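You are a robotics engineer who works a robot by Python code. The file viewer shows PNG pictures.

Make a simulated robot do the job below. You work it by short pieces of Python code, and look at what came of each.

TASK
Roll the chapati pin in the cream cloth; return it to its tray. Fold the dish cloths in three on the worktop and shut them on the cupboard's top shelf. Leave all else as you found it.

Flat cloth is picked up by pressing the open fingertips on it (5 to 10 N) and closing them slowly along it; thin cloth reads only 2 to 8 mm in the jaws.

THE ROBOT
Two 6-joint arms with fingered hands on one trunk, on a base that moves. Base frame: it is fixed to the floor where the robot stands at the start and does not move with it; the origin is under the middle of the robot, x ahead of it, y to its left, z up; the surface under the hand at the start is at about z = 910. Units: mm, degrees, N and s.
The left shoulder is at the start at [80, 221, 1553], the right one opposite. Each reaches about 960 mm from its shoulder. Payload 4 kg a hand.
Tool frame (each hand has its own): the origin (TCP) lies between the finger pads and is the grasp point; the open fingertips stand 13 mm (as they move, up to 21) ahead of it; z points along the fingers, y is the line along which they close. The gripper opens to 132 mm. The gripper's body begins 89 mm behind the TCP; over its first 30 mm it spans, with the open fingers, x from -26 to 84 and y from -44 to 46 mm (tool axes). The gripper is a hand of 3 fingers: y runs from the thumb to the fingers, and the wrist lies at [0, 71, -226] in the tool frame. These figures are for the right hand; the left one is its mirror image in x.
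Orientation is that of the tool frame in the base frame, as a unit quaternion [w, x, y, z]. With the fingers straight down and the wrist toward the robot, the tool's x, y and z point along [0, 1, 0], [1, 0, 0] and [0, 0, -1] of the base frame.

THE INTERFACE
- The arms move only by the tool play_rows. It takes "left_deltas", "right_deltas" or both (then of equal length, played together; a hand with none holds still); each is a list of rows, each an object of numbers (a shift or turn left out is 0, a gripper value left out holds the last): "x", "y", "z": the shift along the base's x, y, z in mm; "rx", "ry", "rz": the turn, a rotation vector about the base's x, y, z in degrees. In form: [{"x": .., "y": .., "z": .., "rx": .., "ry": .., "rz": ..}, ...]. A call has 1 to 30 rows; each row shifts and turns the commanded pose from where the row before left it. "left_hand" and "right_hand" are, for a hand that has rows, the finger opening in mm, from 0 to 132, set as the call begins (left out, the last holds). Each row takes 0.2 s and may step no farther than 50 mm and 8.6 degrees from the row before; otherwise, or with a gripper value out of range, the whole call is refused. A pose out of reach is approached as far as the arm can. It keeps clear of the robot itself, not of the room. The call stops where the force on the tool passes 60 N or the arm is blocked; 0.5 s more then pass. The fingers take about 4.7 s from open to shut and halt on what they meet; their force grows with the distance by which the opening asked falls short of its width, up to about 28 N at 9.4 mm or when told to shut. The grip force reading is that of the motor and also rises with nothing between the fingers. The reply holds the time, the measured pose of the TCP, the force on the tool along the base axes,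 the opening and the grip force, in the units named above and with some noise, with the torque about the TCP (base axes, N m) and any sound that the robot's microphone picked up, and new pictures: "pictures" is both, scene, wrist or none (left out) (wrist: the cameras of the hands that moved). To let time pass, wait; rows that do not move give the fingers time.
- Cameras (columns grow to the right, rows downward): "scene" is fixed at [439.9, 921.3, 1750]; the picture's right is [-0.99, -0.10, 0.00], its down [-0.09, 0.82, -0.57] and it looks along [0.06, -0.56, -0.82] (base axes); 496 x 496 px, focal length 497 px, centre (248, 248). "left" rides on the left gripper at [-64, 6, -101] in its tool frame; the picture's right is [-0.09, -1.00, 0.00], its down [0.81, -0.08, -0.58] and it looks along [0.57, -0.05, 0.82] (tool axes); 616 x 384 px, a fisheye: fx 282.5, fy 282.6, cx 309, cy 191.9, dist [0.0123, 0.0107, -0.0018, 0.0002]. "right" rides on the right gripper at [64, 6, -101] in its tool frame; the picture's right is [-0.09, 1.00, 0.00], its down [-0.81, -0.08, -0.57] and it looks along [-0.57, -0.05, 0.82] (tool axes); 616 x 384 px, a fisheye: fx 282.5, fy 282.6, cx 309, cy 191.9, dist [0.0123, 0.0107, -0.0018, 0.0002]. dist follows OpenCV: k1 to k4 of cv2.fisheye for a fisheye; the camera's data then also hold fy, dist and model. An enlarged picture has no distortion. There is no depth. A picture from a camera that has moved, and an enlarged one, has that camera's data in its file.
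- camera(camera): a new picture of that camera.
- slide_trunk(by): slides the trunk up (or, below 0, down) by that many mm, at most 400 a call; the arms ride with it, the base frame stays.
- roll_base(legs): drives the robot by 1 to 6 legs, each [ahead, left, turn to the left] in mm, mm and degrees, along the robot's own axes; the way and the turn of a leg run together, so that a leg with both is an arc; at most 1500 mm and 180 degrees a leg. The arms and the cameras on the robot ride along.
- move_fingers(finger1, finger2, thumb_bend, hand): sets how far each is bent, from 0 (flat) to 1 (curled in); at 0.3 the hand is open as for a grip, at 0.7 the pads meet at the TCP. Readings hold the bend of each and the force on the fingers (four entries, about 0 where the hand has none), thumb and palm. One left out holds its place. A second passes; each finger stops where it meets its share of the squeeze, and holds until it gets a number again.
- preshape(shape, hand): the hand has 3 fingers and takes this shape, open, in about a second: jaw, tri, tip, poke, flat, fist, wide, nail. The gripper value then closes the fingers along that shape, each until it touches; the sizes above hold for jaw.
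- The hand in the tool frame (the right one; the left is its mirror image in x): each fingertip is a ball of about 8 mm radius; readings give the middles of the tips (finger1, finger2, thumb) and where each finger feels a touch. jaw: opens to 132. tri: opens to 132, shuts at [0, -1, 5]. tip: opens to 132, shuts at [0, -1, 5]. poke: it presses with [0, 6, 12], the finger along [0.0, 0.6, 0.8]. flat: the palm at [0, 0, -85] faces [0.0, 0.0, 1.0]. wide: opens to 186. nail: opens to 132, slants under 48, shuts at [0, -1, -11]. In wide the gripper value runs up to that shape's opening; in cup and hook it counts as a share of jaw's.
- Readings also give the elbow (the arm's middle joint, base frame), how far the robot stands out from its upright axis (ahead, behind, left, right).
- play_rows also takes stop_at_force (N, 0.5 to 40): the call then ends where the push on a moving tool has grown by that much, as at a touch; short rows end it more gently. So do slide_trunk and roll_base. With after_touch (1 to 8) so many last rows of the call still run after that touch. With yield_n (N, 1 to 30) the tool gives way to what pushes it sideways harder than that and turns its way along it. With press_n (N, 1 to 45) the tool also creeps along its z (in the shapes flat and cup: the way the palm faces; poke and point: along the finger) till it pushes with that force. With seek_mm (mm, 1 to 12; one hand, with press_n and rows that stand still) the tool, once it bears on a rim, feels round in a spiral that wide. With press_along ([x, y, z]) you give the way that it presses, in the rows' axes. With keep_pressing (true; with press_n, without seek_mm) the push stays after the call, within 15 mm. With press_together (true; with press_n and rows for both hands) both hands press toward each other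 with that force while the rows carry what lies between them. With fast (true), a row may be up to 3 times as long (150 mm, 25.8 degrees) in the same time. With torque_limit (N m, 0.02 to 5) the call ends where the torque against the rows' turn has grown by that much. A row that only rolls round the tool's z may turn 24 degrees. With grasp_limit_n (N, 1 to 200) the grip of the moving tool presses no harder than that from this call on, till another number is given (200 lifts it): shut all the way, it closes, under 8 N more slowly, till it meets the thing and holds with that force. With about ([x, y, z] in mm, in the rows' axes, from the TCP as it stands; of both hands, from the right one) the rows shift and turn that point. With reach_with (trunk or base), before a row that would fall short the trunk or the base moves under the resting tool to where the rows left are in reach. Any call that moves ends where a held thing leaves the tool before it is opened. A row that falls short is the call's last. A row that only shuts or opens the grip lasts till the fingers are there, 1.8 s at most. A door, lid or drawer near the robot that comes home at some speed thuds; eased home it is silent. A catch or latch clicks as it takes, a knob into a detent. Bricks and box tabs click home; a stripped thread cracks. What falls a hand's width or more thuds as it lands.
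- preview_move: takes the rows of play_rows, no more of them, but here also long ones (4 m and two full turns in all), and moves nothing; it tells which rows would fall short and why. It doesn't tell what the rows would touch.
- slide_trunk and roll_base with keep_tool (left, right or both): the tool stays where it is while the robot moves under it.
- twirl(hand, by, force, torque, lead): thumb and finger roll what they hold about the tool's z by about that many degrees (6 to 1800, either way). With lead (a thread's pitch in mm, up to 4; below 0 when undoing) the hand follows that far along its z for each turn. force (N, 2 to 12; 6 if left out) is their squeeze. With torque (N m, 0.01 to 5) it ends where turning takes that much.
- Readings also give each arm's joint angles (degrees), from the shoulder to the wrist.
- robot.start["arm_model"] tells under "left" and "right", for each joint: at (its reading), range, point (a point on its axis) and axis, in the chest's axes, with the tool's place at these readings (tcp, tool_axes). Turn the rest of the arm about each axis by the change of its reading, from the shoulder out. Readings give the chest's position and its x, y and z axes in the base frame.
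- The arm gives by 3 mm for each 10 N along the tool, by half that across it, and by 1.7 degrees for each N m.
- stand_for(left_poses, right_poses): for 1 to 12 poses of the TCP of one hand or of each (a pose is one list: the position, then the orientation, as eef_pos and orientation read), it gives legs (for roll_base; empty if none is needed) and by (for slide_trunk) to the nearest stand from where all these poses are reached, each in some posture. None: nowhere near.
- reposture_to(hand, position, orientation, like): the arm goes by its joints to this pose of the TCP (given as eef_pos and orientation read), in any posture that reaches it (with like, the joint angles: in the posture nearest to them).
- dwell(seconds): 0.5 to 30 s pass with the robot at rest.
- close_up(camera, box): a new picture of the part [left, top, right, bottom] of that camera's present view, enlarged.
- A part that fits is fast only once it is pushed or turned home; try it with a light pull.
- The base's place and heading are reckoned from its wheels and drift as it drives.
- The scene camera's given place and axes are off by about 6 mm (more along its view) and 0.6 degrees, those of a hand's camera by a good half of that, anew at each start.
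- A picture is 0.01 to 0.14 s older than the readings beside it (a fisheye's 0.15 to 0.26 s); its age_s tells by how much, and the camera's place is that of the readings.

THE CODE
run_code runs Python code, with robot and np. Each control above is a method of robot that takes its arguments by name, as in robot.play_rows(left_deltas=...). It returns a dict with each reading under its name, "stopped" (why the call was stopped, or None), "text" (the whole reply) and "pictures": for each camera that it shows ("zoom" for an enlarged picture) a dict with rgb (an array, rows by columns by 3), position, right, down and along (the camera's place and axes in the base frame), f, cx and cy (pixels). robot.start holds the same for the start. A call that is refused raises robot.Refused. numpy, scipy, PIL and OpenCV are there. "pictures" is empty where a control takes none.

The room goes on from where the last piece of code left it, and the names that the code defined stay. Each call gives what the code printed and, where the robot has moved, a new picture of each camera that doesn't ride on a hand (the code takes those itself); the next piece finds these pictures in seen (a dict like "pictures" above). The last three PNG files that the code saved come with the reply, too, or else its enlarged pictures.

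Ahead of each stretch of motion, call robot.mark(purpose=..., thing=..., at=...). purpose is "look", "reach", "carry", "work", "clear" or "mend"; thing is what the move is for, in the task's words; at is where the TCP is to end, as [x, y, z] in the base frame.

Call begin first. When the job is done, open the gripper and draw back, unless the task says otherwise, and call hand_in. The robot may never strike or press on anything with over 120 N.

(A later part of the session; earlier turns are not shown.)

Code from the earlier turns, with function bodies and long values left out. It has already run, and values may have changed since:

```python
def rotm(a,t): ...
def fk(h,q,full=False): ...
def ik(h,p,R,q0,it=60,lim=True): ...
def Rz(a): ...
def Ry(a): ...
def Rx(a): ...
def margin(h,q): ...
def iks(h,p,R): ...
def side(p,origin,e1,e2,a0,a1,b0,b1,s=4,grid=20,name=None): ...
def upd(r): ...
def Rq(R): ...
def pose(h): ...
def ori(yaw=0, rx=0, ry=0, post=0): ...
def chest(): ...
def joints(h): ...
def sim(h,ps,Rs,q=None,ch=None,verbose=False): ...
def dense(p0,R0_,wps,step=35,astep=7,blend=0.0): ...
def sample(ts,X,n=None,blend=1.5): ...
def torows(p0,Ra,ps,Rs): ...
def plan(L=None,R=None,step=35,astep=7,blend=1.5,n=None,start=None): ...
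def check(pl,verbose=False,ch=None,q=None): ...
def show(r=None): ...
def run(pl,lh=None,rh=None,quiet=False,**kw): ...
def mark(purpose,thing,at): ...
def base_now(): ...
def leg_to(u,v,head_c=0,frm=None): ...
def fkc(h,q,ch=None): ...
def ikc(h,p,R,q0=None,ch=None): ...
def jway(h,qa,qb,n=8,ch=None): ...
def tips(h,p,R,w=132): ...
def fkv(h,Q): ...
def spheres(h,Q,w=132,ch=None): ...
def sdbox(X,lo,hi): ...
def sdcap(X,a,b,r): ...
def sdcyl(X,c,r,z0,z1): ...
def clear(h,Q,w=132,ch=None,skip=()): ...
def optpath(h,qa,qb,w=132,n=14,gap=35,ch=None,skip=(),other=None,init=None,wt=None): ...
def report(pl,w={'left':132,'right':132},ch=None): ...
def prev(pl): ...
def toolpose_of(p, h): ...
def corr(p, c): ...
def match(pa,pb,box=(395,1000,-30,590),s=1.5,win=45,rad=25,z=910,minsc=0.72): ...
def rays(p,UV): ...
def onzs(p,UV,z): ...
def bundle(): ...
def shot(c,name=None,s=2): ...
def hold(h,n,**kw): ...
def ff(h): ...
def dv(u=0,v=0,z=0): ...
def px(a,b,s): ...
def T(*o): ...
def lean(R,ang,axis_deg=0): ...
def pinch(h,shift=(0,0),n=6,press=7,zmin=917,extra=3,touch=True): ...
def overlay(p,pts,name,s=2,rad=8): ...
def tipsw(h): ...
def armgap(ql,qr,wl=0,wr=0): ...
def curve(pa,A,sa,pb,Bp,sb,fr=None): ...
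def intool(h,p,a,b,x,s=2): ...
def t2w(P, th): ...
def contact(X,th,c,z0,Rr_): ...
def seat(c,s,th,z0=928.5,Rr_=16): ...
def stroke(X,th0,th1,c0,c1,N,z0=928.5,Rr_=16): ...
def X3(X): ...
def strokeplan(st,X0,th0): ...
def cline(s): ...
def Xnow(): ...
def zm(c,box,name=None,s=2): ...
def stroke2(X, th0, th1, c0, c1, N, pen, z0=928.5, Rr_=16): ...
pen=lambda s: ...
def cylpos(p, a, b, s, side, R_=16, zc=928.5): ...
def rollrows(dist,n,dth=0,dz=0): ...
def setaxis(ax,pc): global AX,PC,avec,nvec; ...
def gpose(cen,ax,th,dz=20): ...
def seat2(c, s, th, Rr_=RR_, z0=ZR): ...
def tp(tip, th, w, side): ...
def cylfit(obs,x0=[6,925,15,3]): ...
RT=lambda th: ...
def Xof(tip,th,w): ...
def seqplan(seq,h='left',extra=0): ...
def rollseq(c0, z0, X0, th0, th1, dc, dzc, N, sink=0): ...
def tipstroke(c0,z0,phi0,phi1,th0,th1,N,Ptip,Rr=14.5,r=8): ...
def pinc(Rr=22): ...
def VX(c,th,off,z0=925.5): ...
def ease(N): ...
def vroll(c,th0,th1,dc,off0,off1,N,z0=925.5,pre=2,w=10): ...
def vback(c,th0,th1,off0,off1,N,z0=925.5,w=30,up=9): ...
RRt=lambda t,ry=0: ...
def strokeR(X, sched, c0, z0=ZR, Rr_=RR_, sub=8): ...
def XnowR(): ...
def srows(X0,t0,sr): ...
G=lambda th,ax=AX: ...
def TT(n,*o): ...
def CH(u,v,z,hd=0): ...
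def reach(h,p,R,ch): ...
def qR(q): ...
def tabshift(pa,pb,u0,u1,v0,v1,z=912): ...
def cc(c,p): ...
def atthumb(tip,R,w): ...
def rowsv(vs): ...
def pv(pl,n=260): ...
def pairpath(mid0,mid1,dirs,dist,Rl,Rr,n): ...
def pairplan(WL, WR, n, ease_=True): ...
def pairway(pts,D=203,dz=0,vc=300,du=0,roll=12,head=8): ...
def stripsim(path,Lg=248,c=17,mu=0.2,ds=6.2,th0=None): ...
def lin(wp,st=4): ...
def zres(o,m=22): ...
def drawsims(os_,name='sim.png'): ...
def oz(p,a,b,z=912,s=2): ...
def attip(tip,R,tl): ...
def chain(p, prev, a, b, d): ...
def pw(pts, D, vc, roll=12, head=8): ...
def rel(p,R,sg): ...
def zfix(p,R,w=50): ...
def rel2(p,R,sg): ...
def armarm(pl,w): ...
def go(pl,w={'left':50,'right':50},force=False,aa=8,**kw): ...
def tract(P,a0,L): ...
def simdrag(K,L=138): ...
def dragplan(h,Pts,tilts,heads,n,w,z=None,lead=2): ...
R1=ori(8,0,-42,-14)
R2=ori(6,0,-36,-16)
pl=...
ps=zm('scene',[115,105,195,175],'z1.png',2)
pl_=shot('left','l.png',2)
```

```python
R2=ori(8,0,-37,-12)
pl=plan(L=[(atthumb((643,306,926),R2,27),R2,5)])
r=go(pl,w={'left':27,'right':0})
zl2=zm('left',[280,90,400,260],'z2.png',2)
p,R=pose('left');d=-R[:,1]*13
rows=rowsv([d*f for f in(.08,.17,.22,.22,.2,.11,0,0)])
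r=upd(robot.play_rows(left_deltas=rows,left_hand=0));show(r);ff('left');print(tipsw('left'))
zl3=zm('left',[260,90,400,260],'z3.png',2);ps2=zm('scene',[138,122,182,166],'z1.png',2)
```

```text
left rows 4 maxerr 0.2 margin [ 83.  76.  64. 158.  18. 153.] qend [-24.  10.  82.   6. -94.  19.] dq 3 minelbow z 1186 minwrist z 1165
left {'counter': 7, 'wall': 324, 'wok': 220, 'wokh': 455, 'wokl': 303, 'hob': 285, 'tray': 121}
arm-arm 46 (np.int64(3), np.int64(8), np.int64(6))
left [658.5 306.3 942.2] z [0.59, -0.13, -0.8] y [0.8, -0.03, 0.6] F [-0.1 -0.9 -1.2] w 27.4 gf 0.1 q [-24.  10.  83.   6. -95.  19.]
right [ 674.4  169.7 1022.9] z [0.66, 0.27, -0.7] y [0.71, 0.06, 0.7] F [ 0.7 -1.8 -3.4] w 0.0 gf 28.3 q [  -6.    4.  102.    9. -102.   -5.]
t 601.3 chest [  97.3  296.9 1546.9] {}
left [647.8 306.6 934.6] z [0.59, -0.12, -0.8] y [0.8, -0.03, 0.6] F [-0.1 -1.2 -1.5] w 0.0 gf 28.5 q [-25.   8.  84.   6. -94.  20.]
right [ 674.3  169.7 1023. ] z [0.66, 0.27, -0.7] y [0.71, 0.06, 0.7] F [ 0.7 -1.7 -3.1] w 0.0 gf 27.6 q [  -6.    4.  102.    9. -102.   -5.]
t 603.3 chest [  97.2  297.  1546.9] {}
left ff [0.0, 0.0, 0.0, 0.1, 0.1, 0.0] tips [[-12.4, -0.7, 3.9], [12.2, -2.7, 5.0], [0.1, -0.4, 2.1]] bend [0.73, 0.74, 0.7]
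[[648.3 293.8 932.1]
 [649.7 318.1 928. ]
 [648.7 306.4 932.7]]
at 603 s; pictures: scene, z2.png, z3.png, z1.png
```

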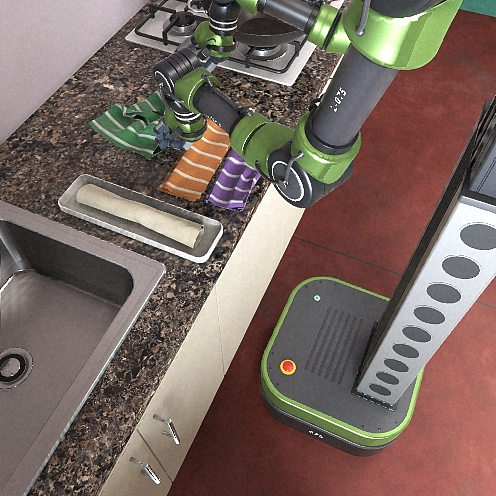

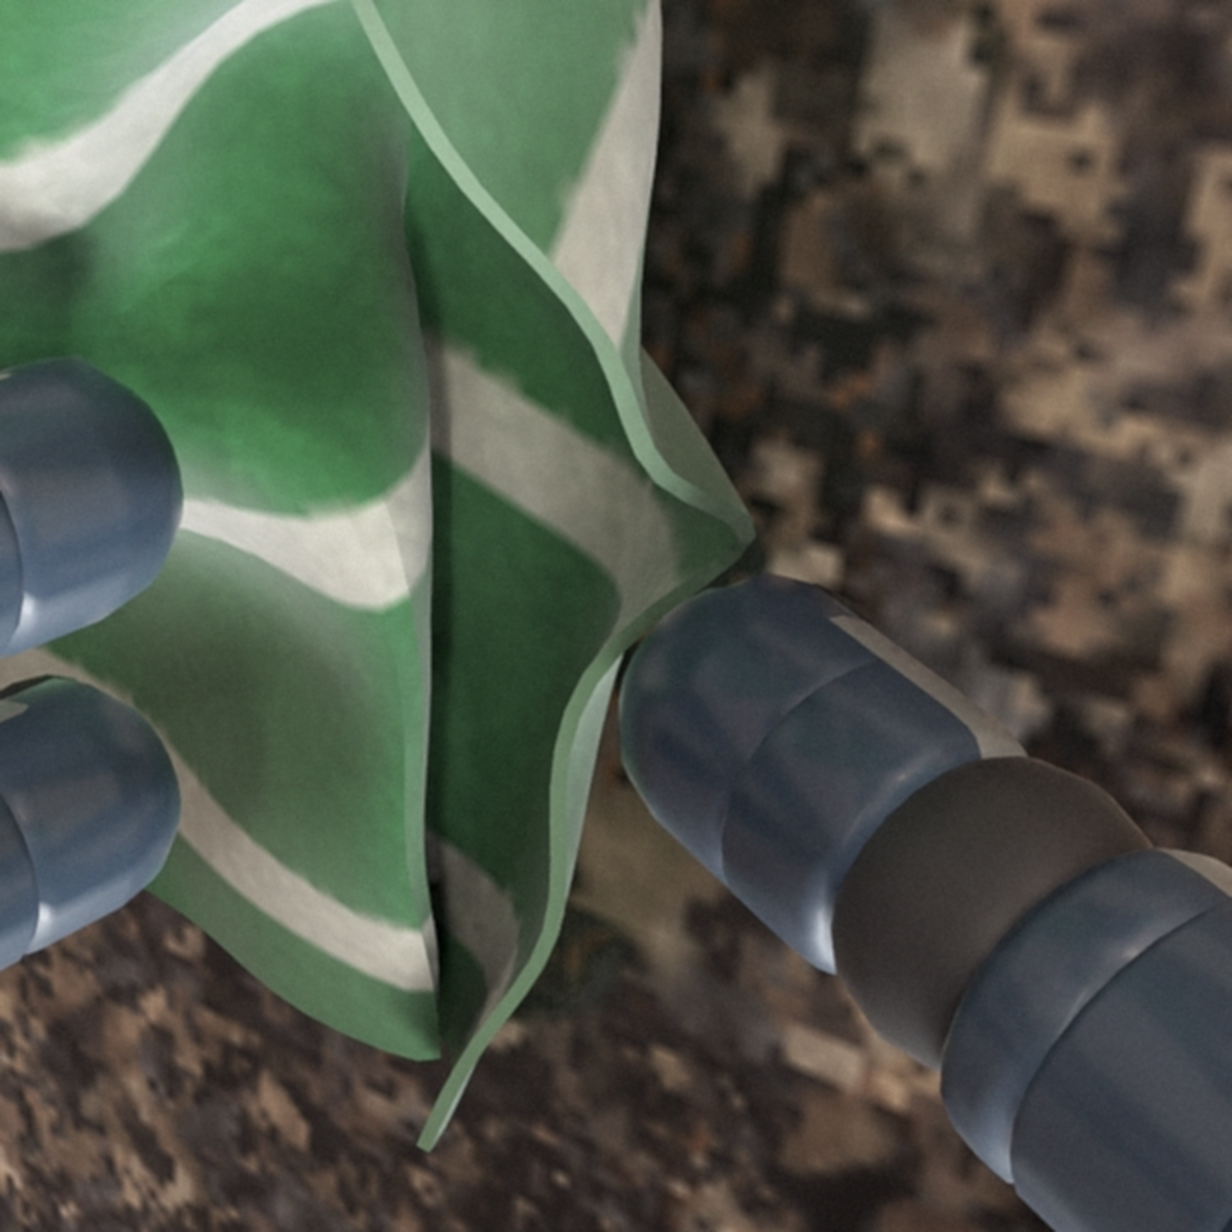

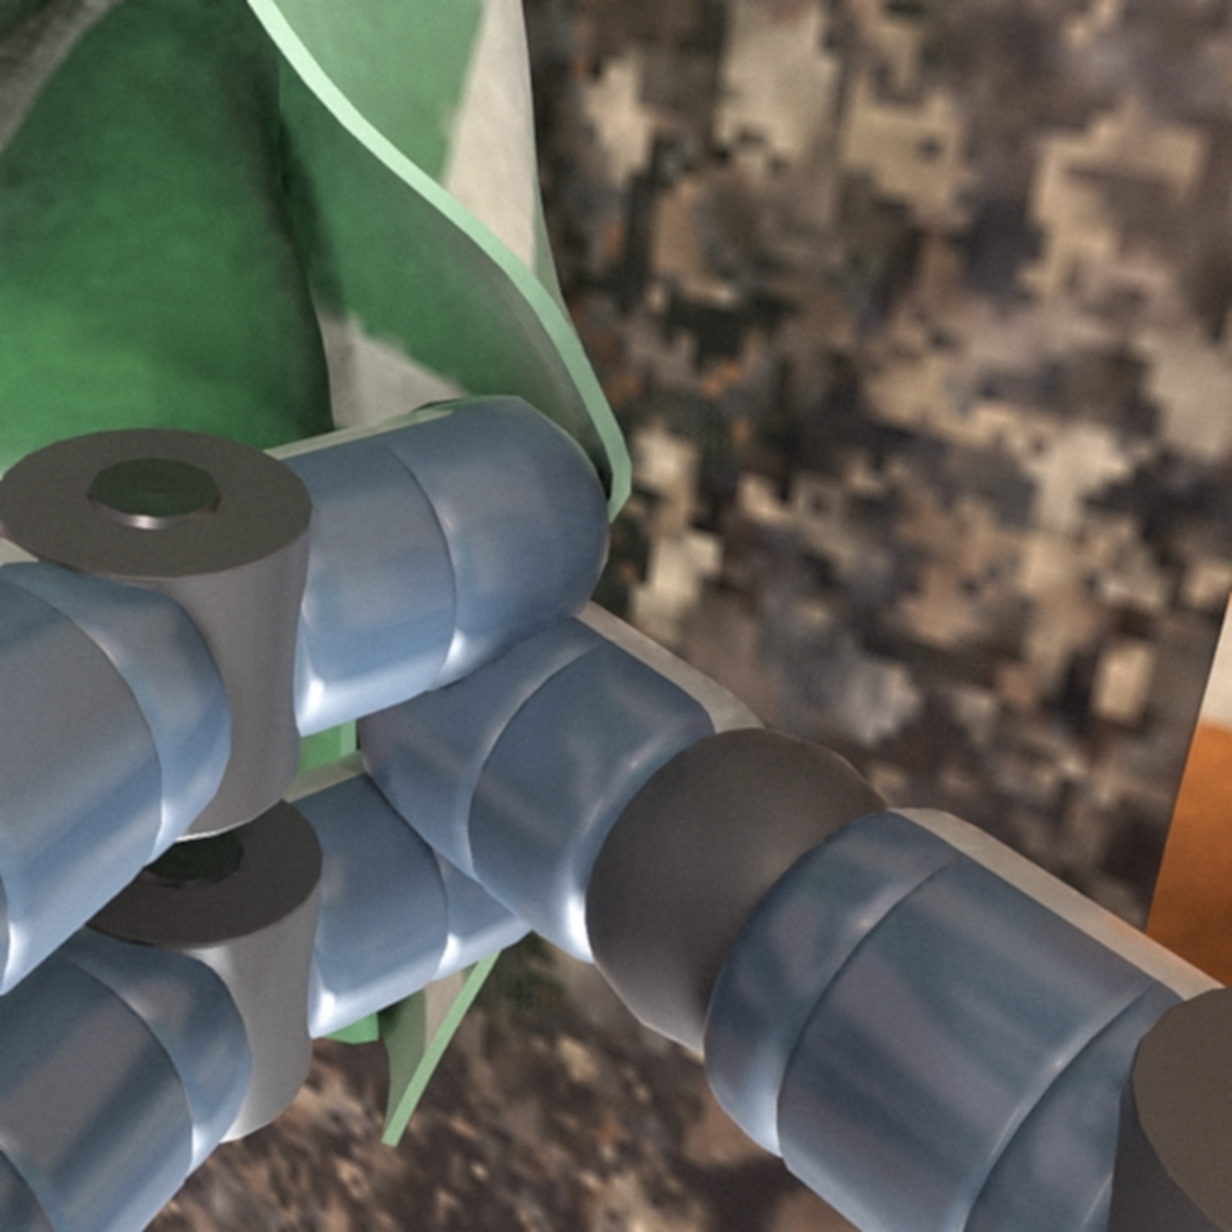

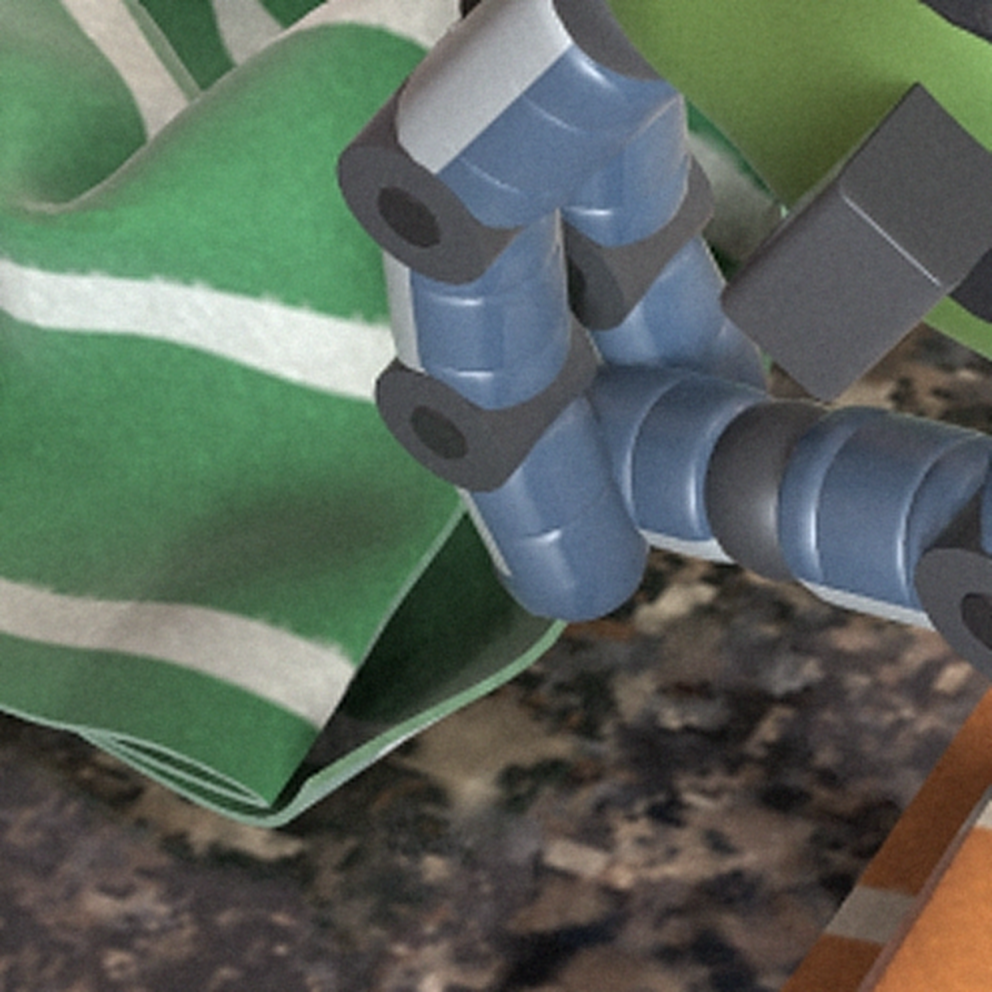

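```python
p,R=pose('left');R2=ori(8,0,-37,-14)
mark('mend','green dish cloth, near edge',(655,285,945))
pl=plan(L=[(p+[7,-3,7],R,3),(atthumb((643,284,930),R2,22),R2,5)])
r=go(pl,w={'left':22,'right':0},lh=22)
print(tipsw('left'))
zl2=zm('left',[260,70,420,260],'z2.png',2);ps2=zm('scene',[138,116,188,166],'z1.png',2)
```

```text
left rows 10 maxerr 0.0 margin [ 81.  75.  64. 158.  21. 153.] qend [-26.  12.  81.   6. -94.  19.] dq 0 minelbow z 1183 minwrist z 1158
left {'counter': 1, 'wall': 332, 'wok': 200, 'wokh': 435, 'wokl': 287, 'hob': 266, 'tray': 122}
arm-arm 29 (np.int64(9), np.int64(8), np.int64(6))
left [657.2 282.8 944.8] z [0.58, -0.15, -0.8] y [0.8, -0.06, 0.59] F [-0.3 -1.5 -1.6] w 22.4 gf 0.0 q [-27.  12.  82.   6. -95.  19.]
right [ 674.3  169.7 1023. ] z [0.66, 0.27, -0.7] y [0.71, 0.06, 0.7] F [ 0.6 -2.  -3.5] w 0.0 gf 28.1 q [  -6.    4.  102.    9. -102.   -5.]
t 606.6 chest [  97.2  296.9 1546.9] {}
[[672.8 268.9 952.9]
 [677.2 293.3 950.8]
 [643.1 283.6 929.7]]
at 607 s; pictures: scene, z2.png, z1.png
```

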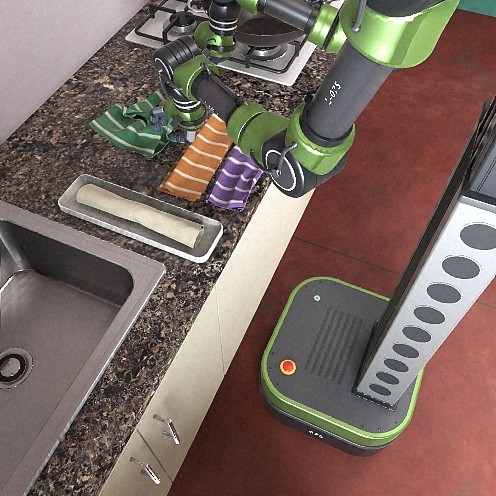

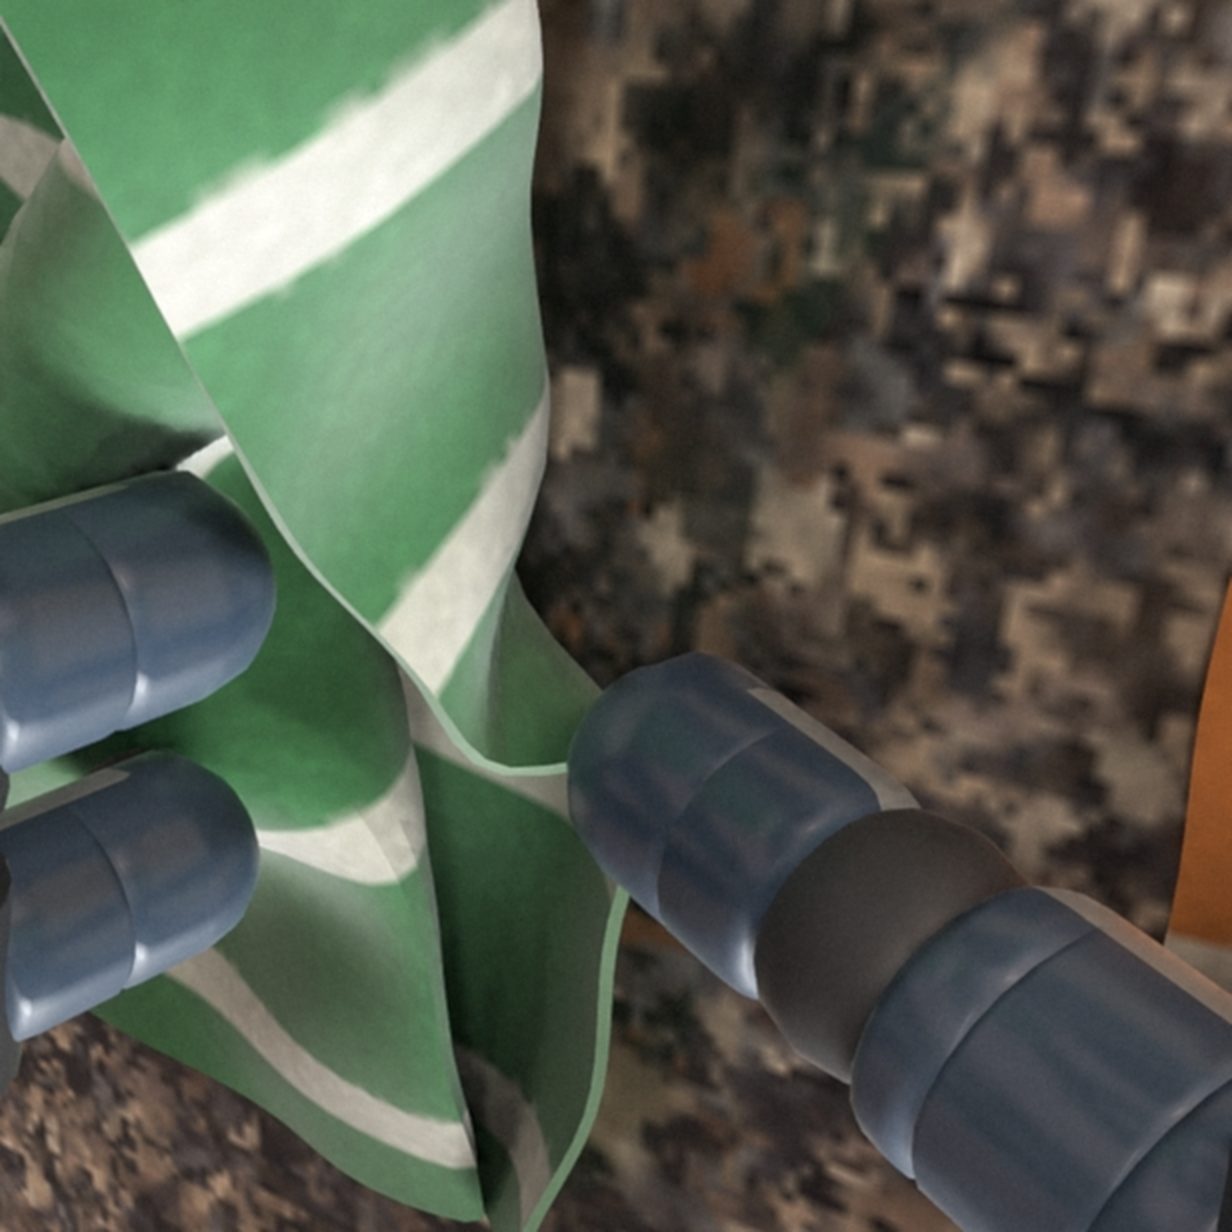

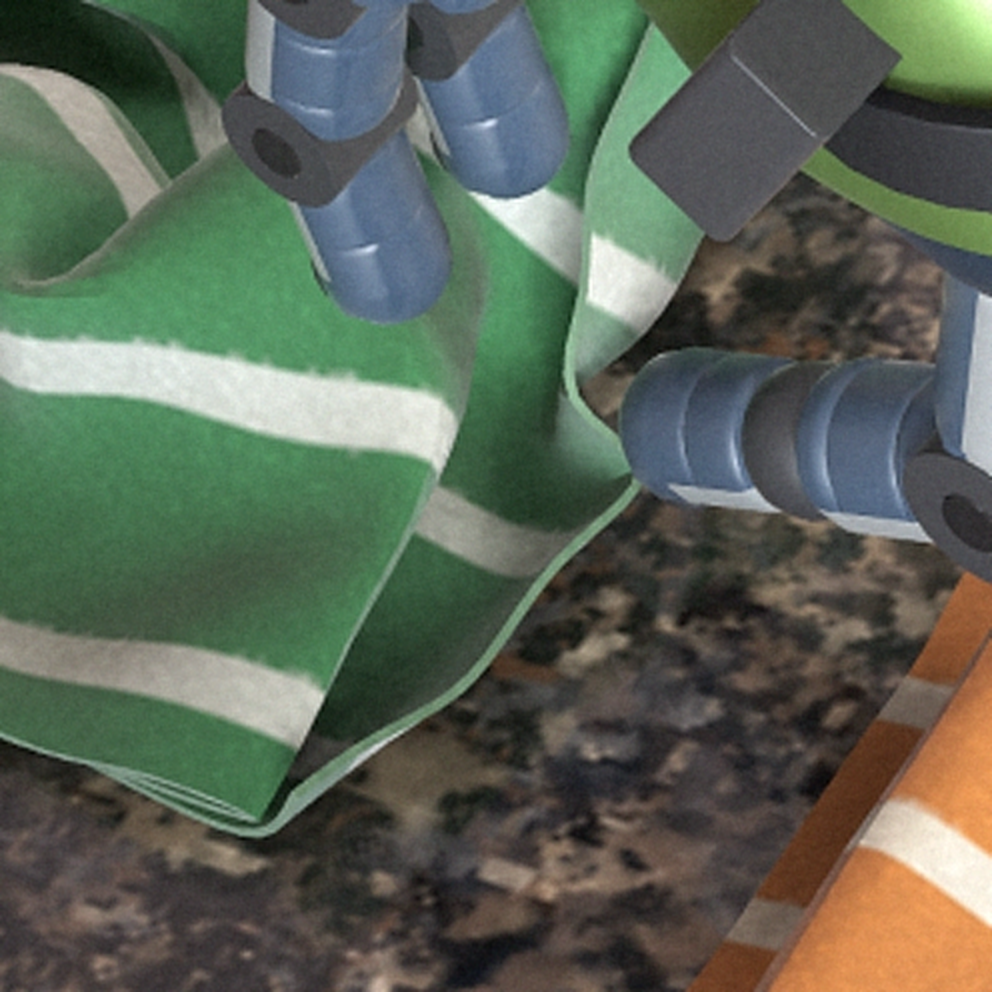

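```python
S3=TT('S3',(ps2,588,270,2),(zl2,408,660,2));TT('S2',(ps2,562,555,2),(zl2,618,905,2))
p,R=pose('left');print((S3-p)@R)
```

```text
S3 [658.7 274.5 941.7] [0.4 0.4]
S2 [650.1 300.6 922. ] [0.2 0.2]
[-7.7 -0.2  4.6]
at 607 s; pictures: none, as the robot has not moved
```

```python
R2=ori(8,0,-33,-14);q=S3+R2@np.array([1,-1,5.5]);print(q,q+R2@np.array([0,-20,4]))
pl=plan(L=[(q,R2,4)])
r=go(pl,w={'left':22,'right':0})
if r is not None:
    r=hold('left',6,left_hand=0);ff('left');print(tipsw('left'))
zl2=zm('left',[260,70,420,260],'z2.png',2);ps2=zm('scene',[138,116,188,166],'z1.png',2)
```

```text
[660.9 274.8 936.4] [646.2 275.6 922.3]
left rows 5 maxerr 0.1 margin [ 80.  78.  66. 157.  19. 152.] qend [-27.  15.  75.   7. -96.  20.] dq 2 minelbow z 1189 minwrist z 1164
left {'counter': 3, 'wall': 327, 'wok': 190, 'wokh': 428, 'wokl': 273, 'hob': 255, 'tray': 146}
arm-arm 17 (np.int64(4), np.int64(8), np.int64(6))
left [660.7 275.1 937.1] z [0.54, -0.14, -0.83] y [0.83, -0.07, 0.55] F [-1.2 -0.7 -1.1] w 22.4 gf 0.0 q [-27.  15.  77.   6. -96.  20.]
right [ 674.3  169.6 1023. ] z [0.66, 0.27, -0.7] y [0.71, 0.06, 0.7] F [ 1.  -1.7 -3.1] w 0.0 gf 27.7 q [  -6.    4.  102.    9. -102.   -5.]
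t 607.9 chest [  97.4  296.7 1546.9] {}
left ff [0.1, 0.0, 0.1, 0.1, 0.0, 0.0] tips [[-11.7, 2.5, 6.0], [12.2, -1.2, 4.8], [0.3, -1.7, 3.4]] bend [0.72, 0.73, 0.7]
[[664.3 262.2 934.6]
 [663.7 286.3 931.7]
 [661.  274.7 933.5]]
at 610 s; pictures: scene, z2.png, z1.png
```

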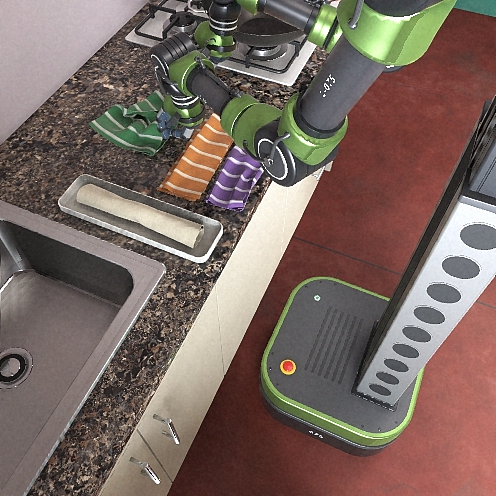

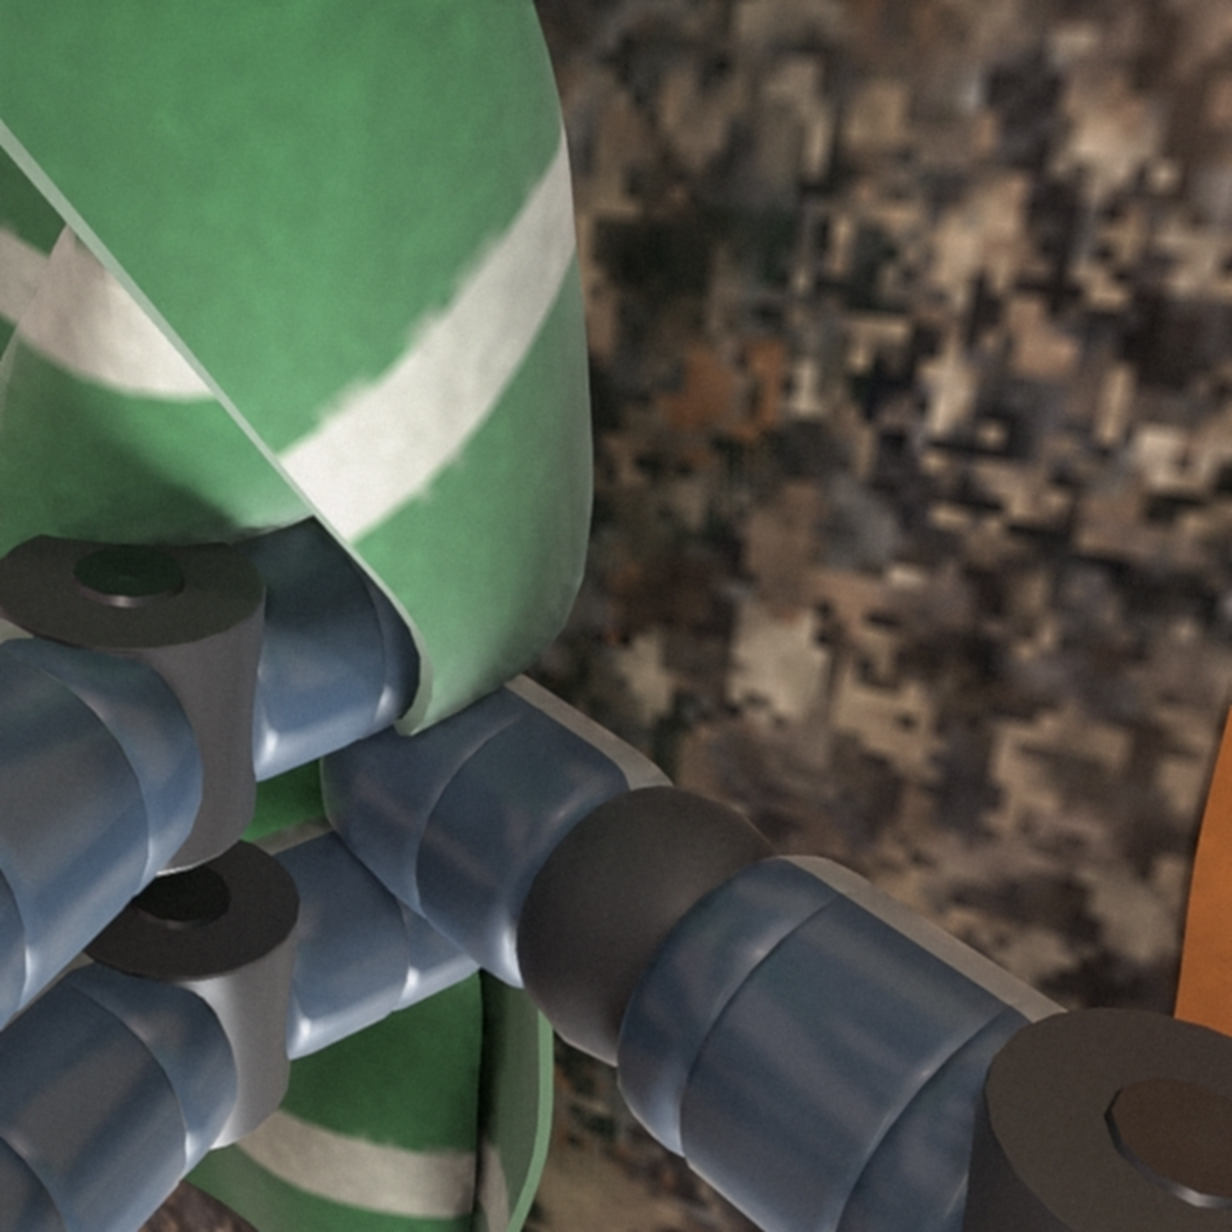

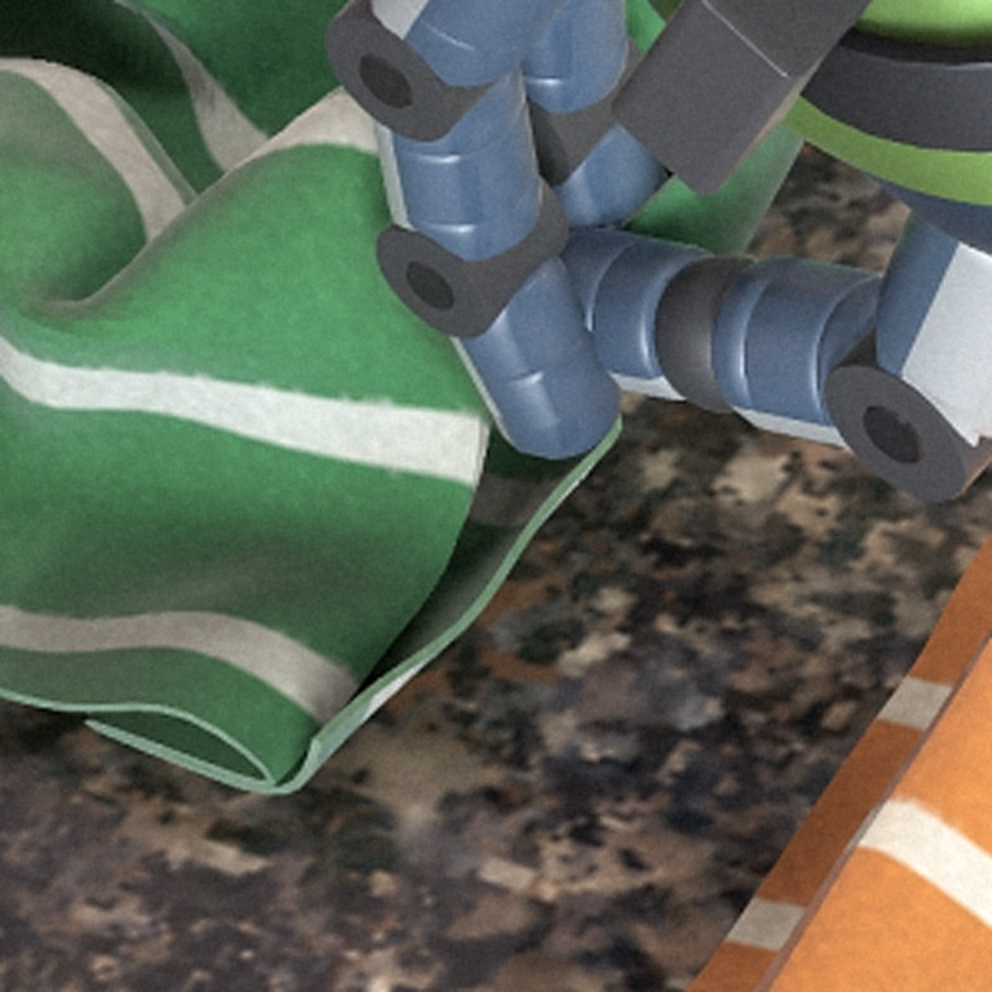

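```python
WL=[(np.array([690,318,1035.]),ori(12,0,-48,-22)),(np.array([755,350,1130.]),ori(12,0,-60,-24)),(np.array([815,362,1215.]),ori(12,0,-70,-24))]
WR=[(np.array([694,194,1075.]),ori(-12,0,-52,23)),(np.array([755,218,1145.]),ori(-12,0,-61,24)),(np.array([815,229,1215.]),ori(-12,0,-70,24))]
pl=pairplan(WL,WR,14)
print(np.linalg.norm(pl['left']['ps']-pl['right']['ps'],axis=1).round())
mark('work','green dish cloth: hang it out',WR[-1][0])
r=go(pl,w={'left':0,'right':0})
pr=shot('right','r.png',2);pl_=shot('left','l.png',2);ps=zm('scene',[0,0,200,200],'z1.png',2)
```

```text
[135. 132. 131. 130. 130. 131. 132. 132. 133. 133. 133. 133. 133. 133.]
left rows 14 maxerr 0.1 margin [ 81.  75.  45. 148.  17. 154.] qend [ -8.  21. 101.  16. -94.  -4.] dq 5 minelbow z 1182 minwrist z 1172
right rows 14 maxerr 0.1 margin [ 99.  69.  41. 148.  13. 167.] qend [ -8.  21. 101.  16. -94.  -4.] dq 2 minelbow z 1175 minwrist z 1233
left {'counter': 19, 'wall': 182, 'wok': 196, 'wokh': 433, 'wokl': 280, 'hob': 264, 'tray': 149}
right {'counter': 99, 'wall': 182, 'wok': 90, 'wokh': 271, 'wokl': 187, 'hob': 185, 'tray': 282}
arm-arm 24 (np.int64(2), np.int64(6), np.int64(6))
left [ 815.4  362.4 1214. ] z [0.86, -0.38, -0.35] y [0.39, 0.05, 0.92] F [-0.8 -2.  -3.6] w 0.0 gf 27.9 q [ -8.  20. 102.  16. -94.  -4.]
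right [ 815.1  229.  1214.8] z [0.86, 0.38, -0.34] y [0.39, -0.06, 0.92] F [ 0.8 -3.5 -5. ] w 0.0 gf 28.1 q [ -8.  20. 102.  16. -94.  -4.]
t 613.4 chest [  98.5  297.3 1546.9] {}
at 616 s; pictures: scene, r.png, l.png, z1.png
```

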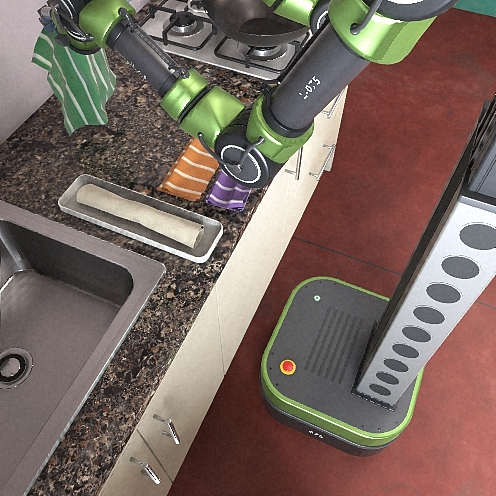

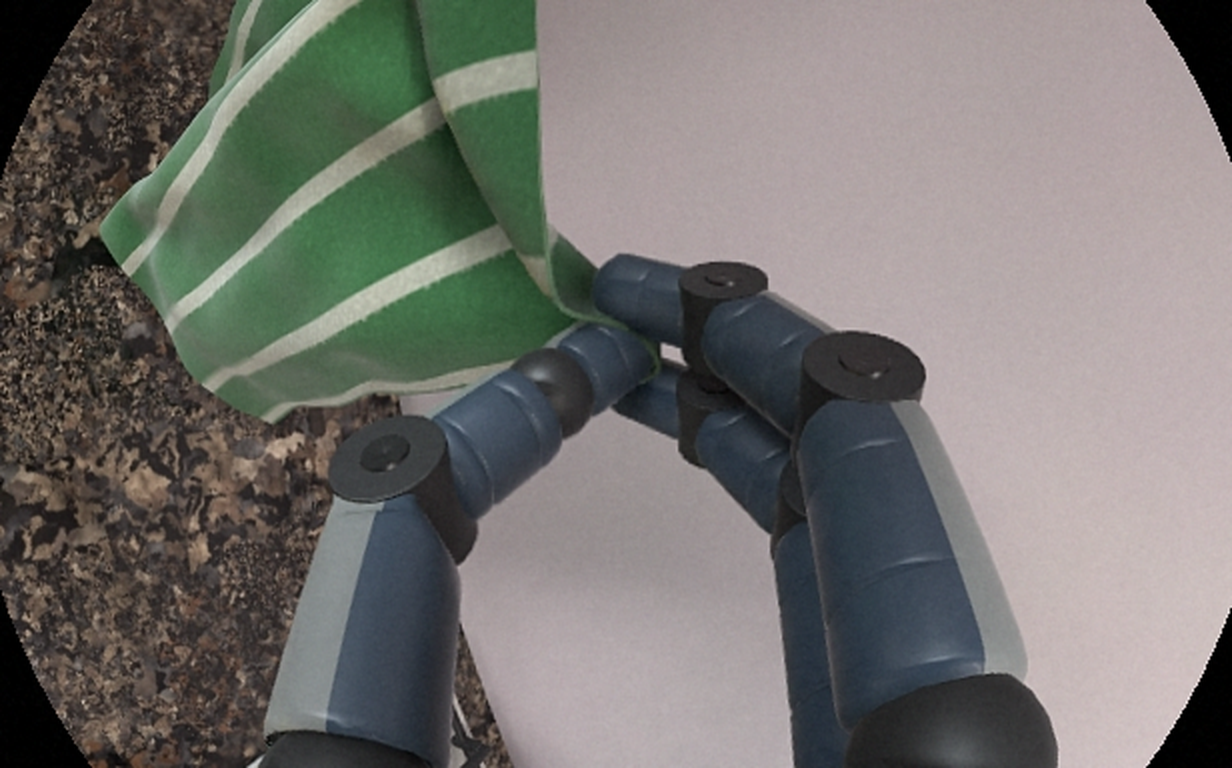

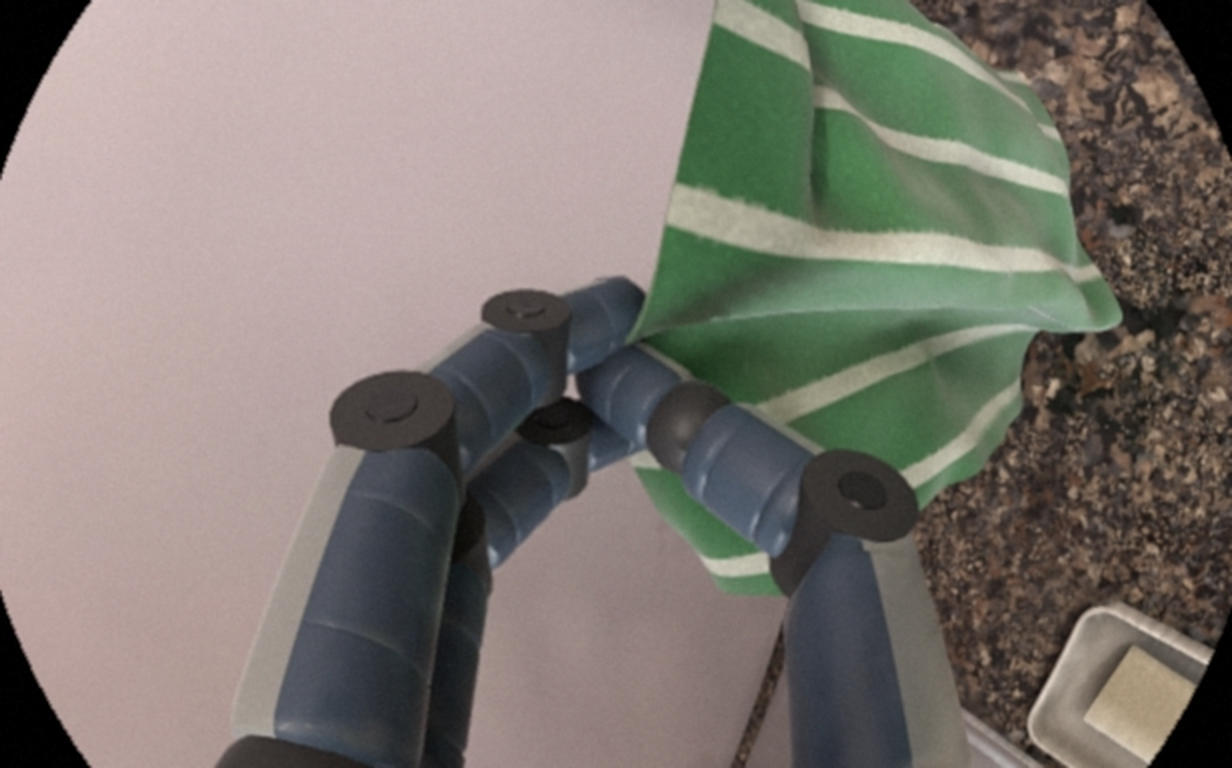

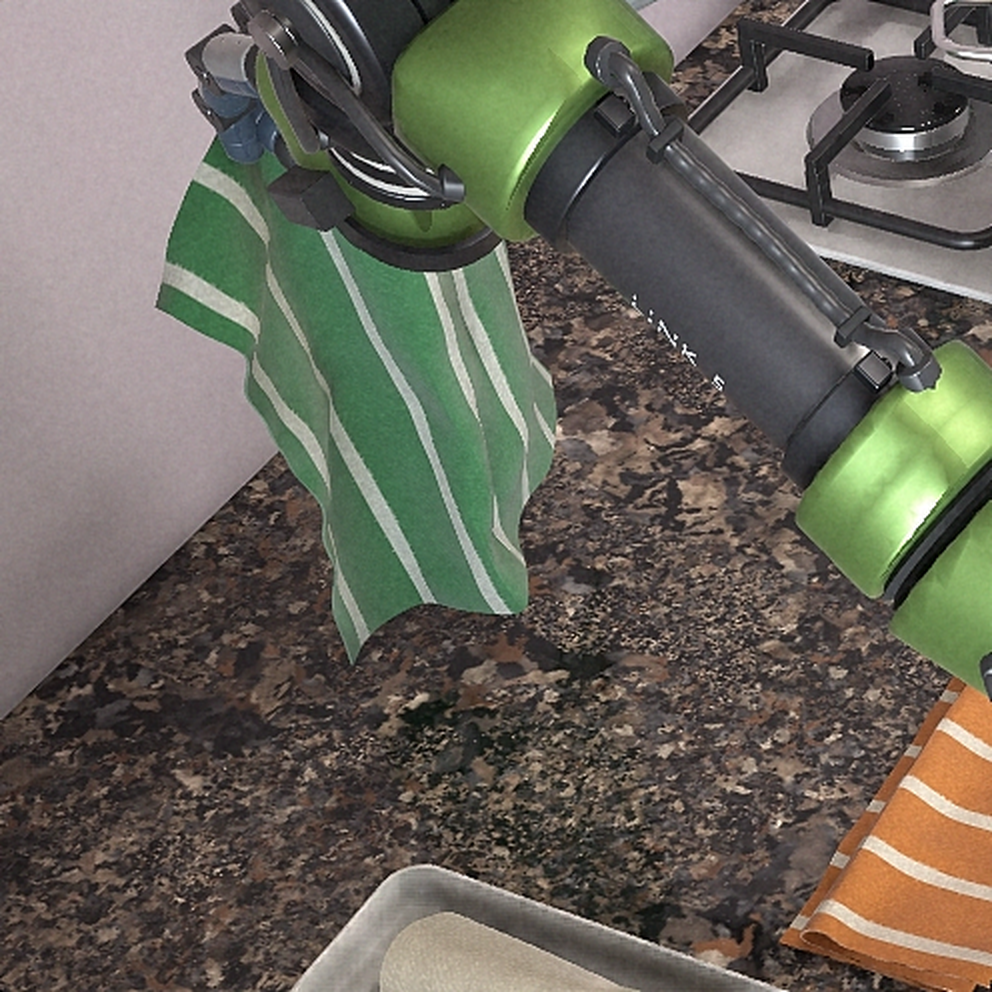

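```python
TT('E',(ps,157,306,2),(pl_,722,594,2))
TT('S3b',(ps,515,613,2),(pl_,1108,275,2))
TT('S2b',(ps,432,602,2),(pl_,1036,330,2))
TT('G',(ps,352,665,2),(pl_,1022,400,2))
TT('S4b',(pl_,1066,190,2),(pr,128,272,2))
```

```text
E [ 824.8  430.3 1168.4] [4.7 4.7]
S3b [819.4 295.5 918.1] [6.3 6.3]
S2b [842.7 332.2 945.6] [0.7 0.7]
G [851.5 376.3 937.5] [5.8 5.8]
S4b [ 782.8  279.9 1054.7] [10.8 10.8]
at 616 s; pictures: none, as the robot has not moved
```

```python
pts=[(822,1182,68,0),(792,1126,62,-8),(745,1068,55,-18),(690,1014,49,-28),(634,972,44,-36)]
WL=[(np.array([u,362.5+d,z]),ori(12,0,-t,-24)) for u,z,t,d in pts]
WR=[(np.array([u,229+d,z]),ori(-12,0,-t,24)) for u,z,t,d in pts]
pl=pairplan(WL,WR,17)
mark('work','green dish cloth: lay it flat',WR[-1][0])
r=go(pl,w={'left':0,'right':0})
pr=shot('right','r.png',2);pl_=shot('left','l.png',2);ps=zm('scene',[40,50,220,200],'z1.png',2)
```

```text
left rows 17 maxerr 0.2 margin [ 87.  67.  47. 148.  21. 166.] qend [-20.   1.  96.   8. -94.   6.] dq 2 minelbow z 1173 minwrist z 1182
right rows 17 maxerr 0.2 margin [ 97.  65.  47. 148.  19. 167.] qend [-10.  -1.  99.   9. -96.  -5.] dq 2 minelbow z 1171 minwrist z 1182
left {'counter': 44, 'wall': 172, 'wok': 261, 'wokh': 483, 'wokl': 344, 'hob': 330, 'tray': 111}
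right {'counter': 44, 'wall': 172, 'wok': 101, 'wokh': 271, 'wokl': 186, 'hob': 177, 'tray': 246}
arm-arm 25 (np.int64(16), np.int64(6), np.int64(6))
left [634.  326.4 972.4] z [0.64, -0.28, -0.72] y [0.73, -0.09, 0.68] F [-0.6 -1.1 -1.6] w 0.0 gf 28.1 q [-20.   1.  97.   8. -94.   6.]
right [634.  193.1 972.7] z [0.63, 0.28, -0.72] y [0.73, 0.1, 0.68] F [ 0.4 -2.5 -3. ] w 0.0 gf 28.5 q [-10.  -2. 100.   8. -96.  -5.]
t 620.3 chest [  96.5  297.2 1546.9] {}
at 622 s; pictures: scene, r.png, l.png, z1.png
```

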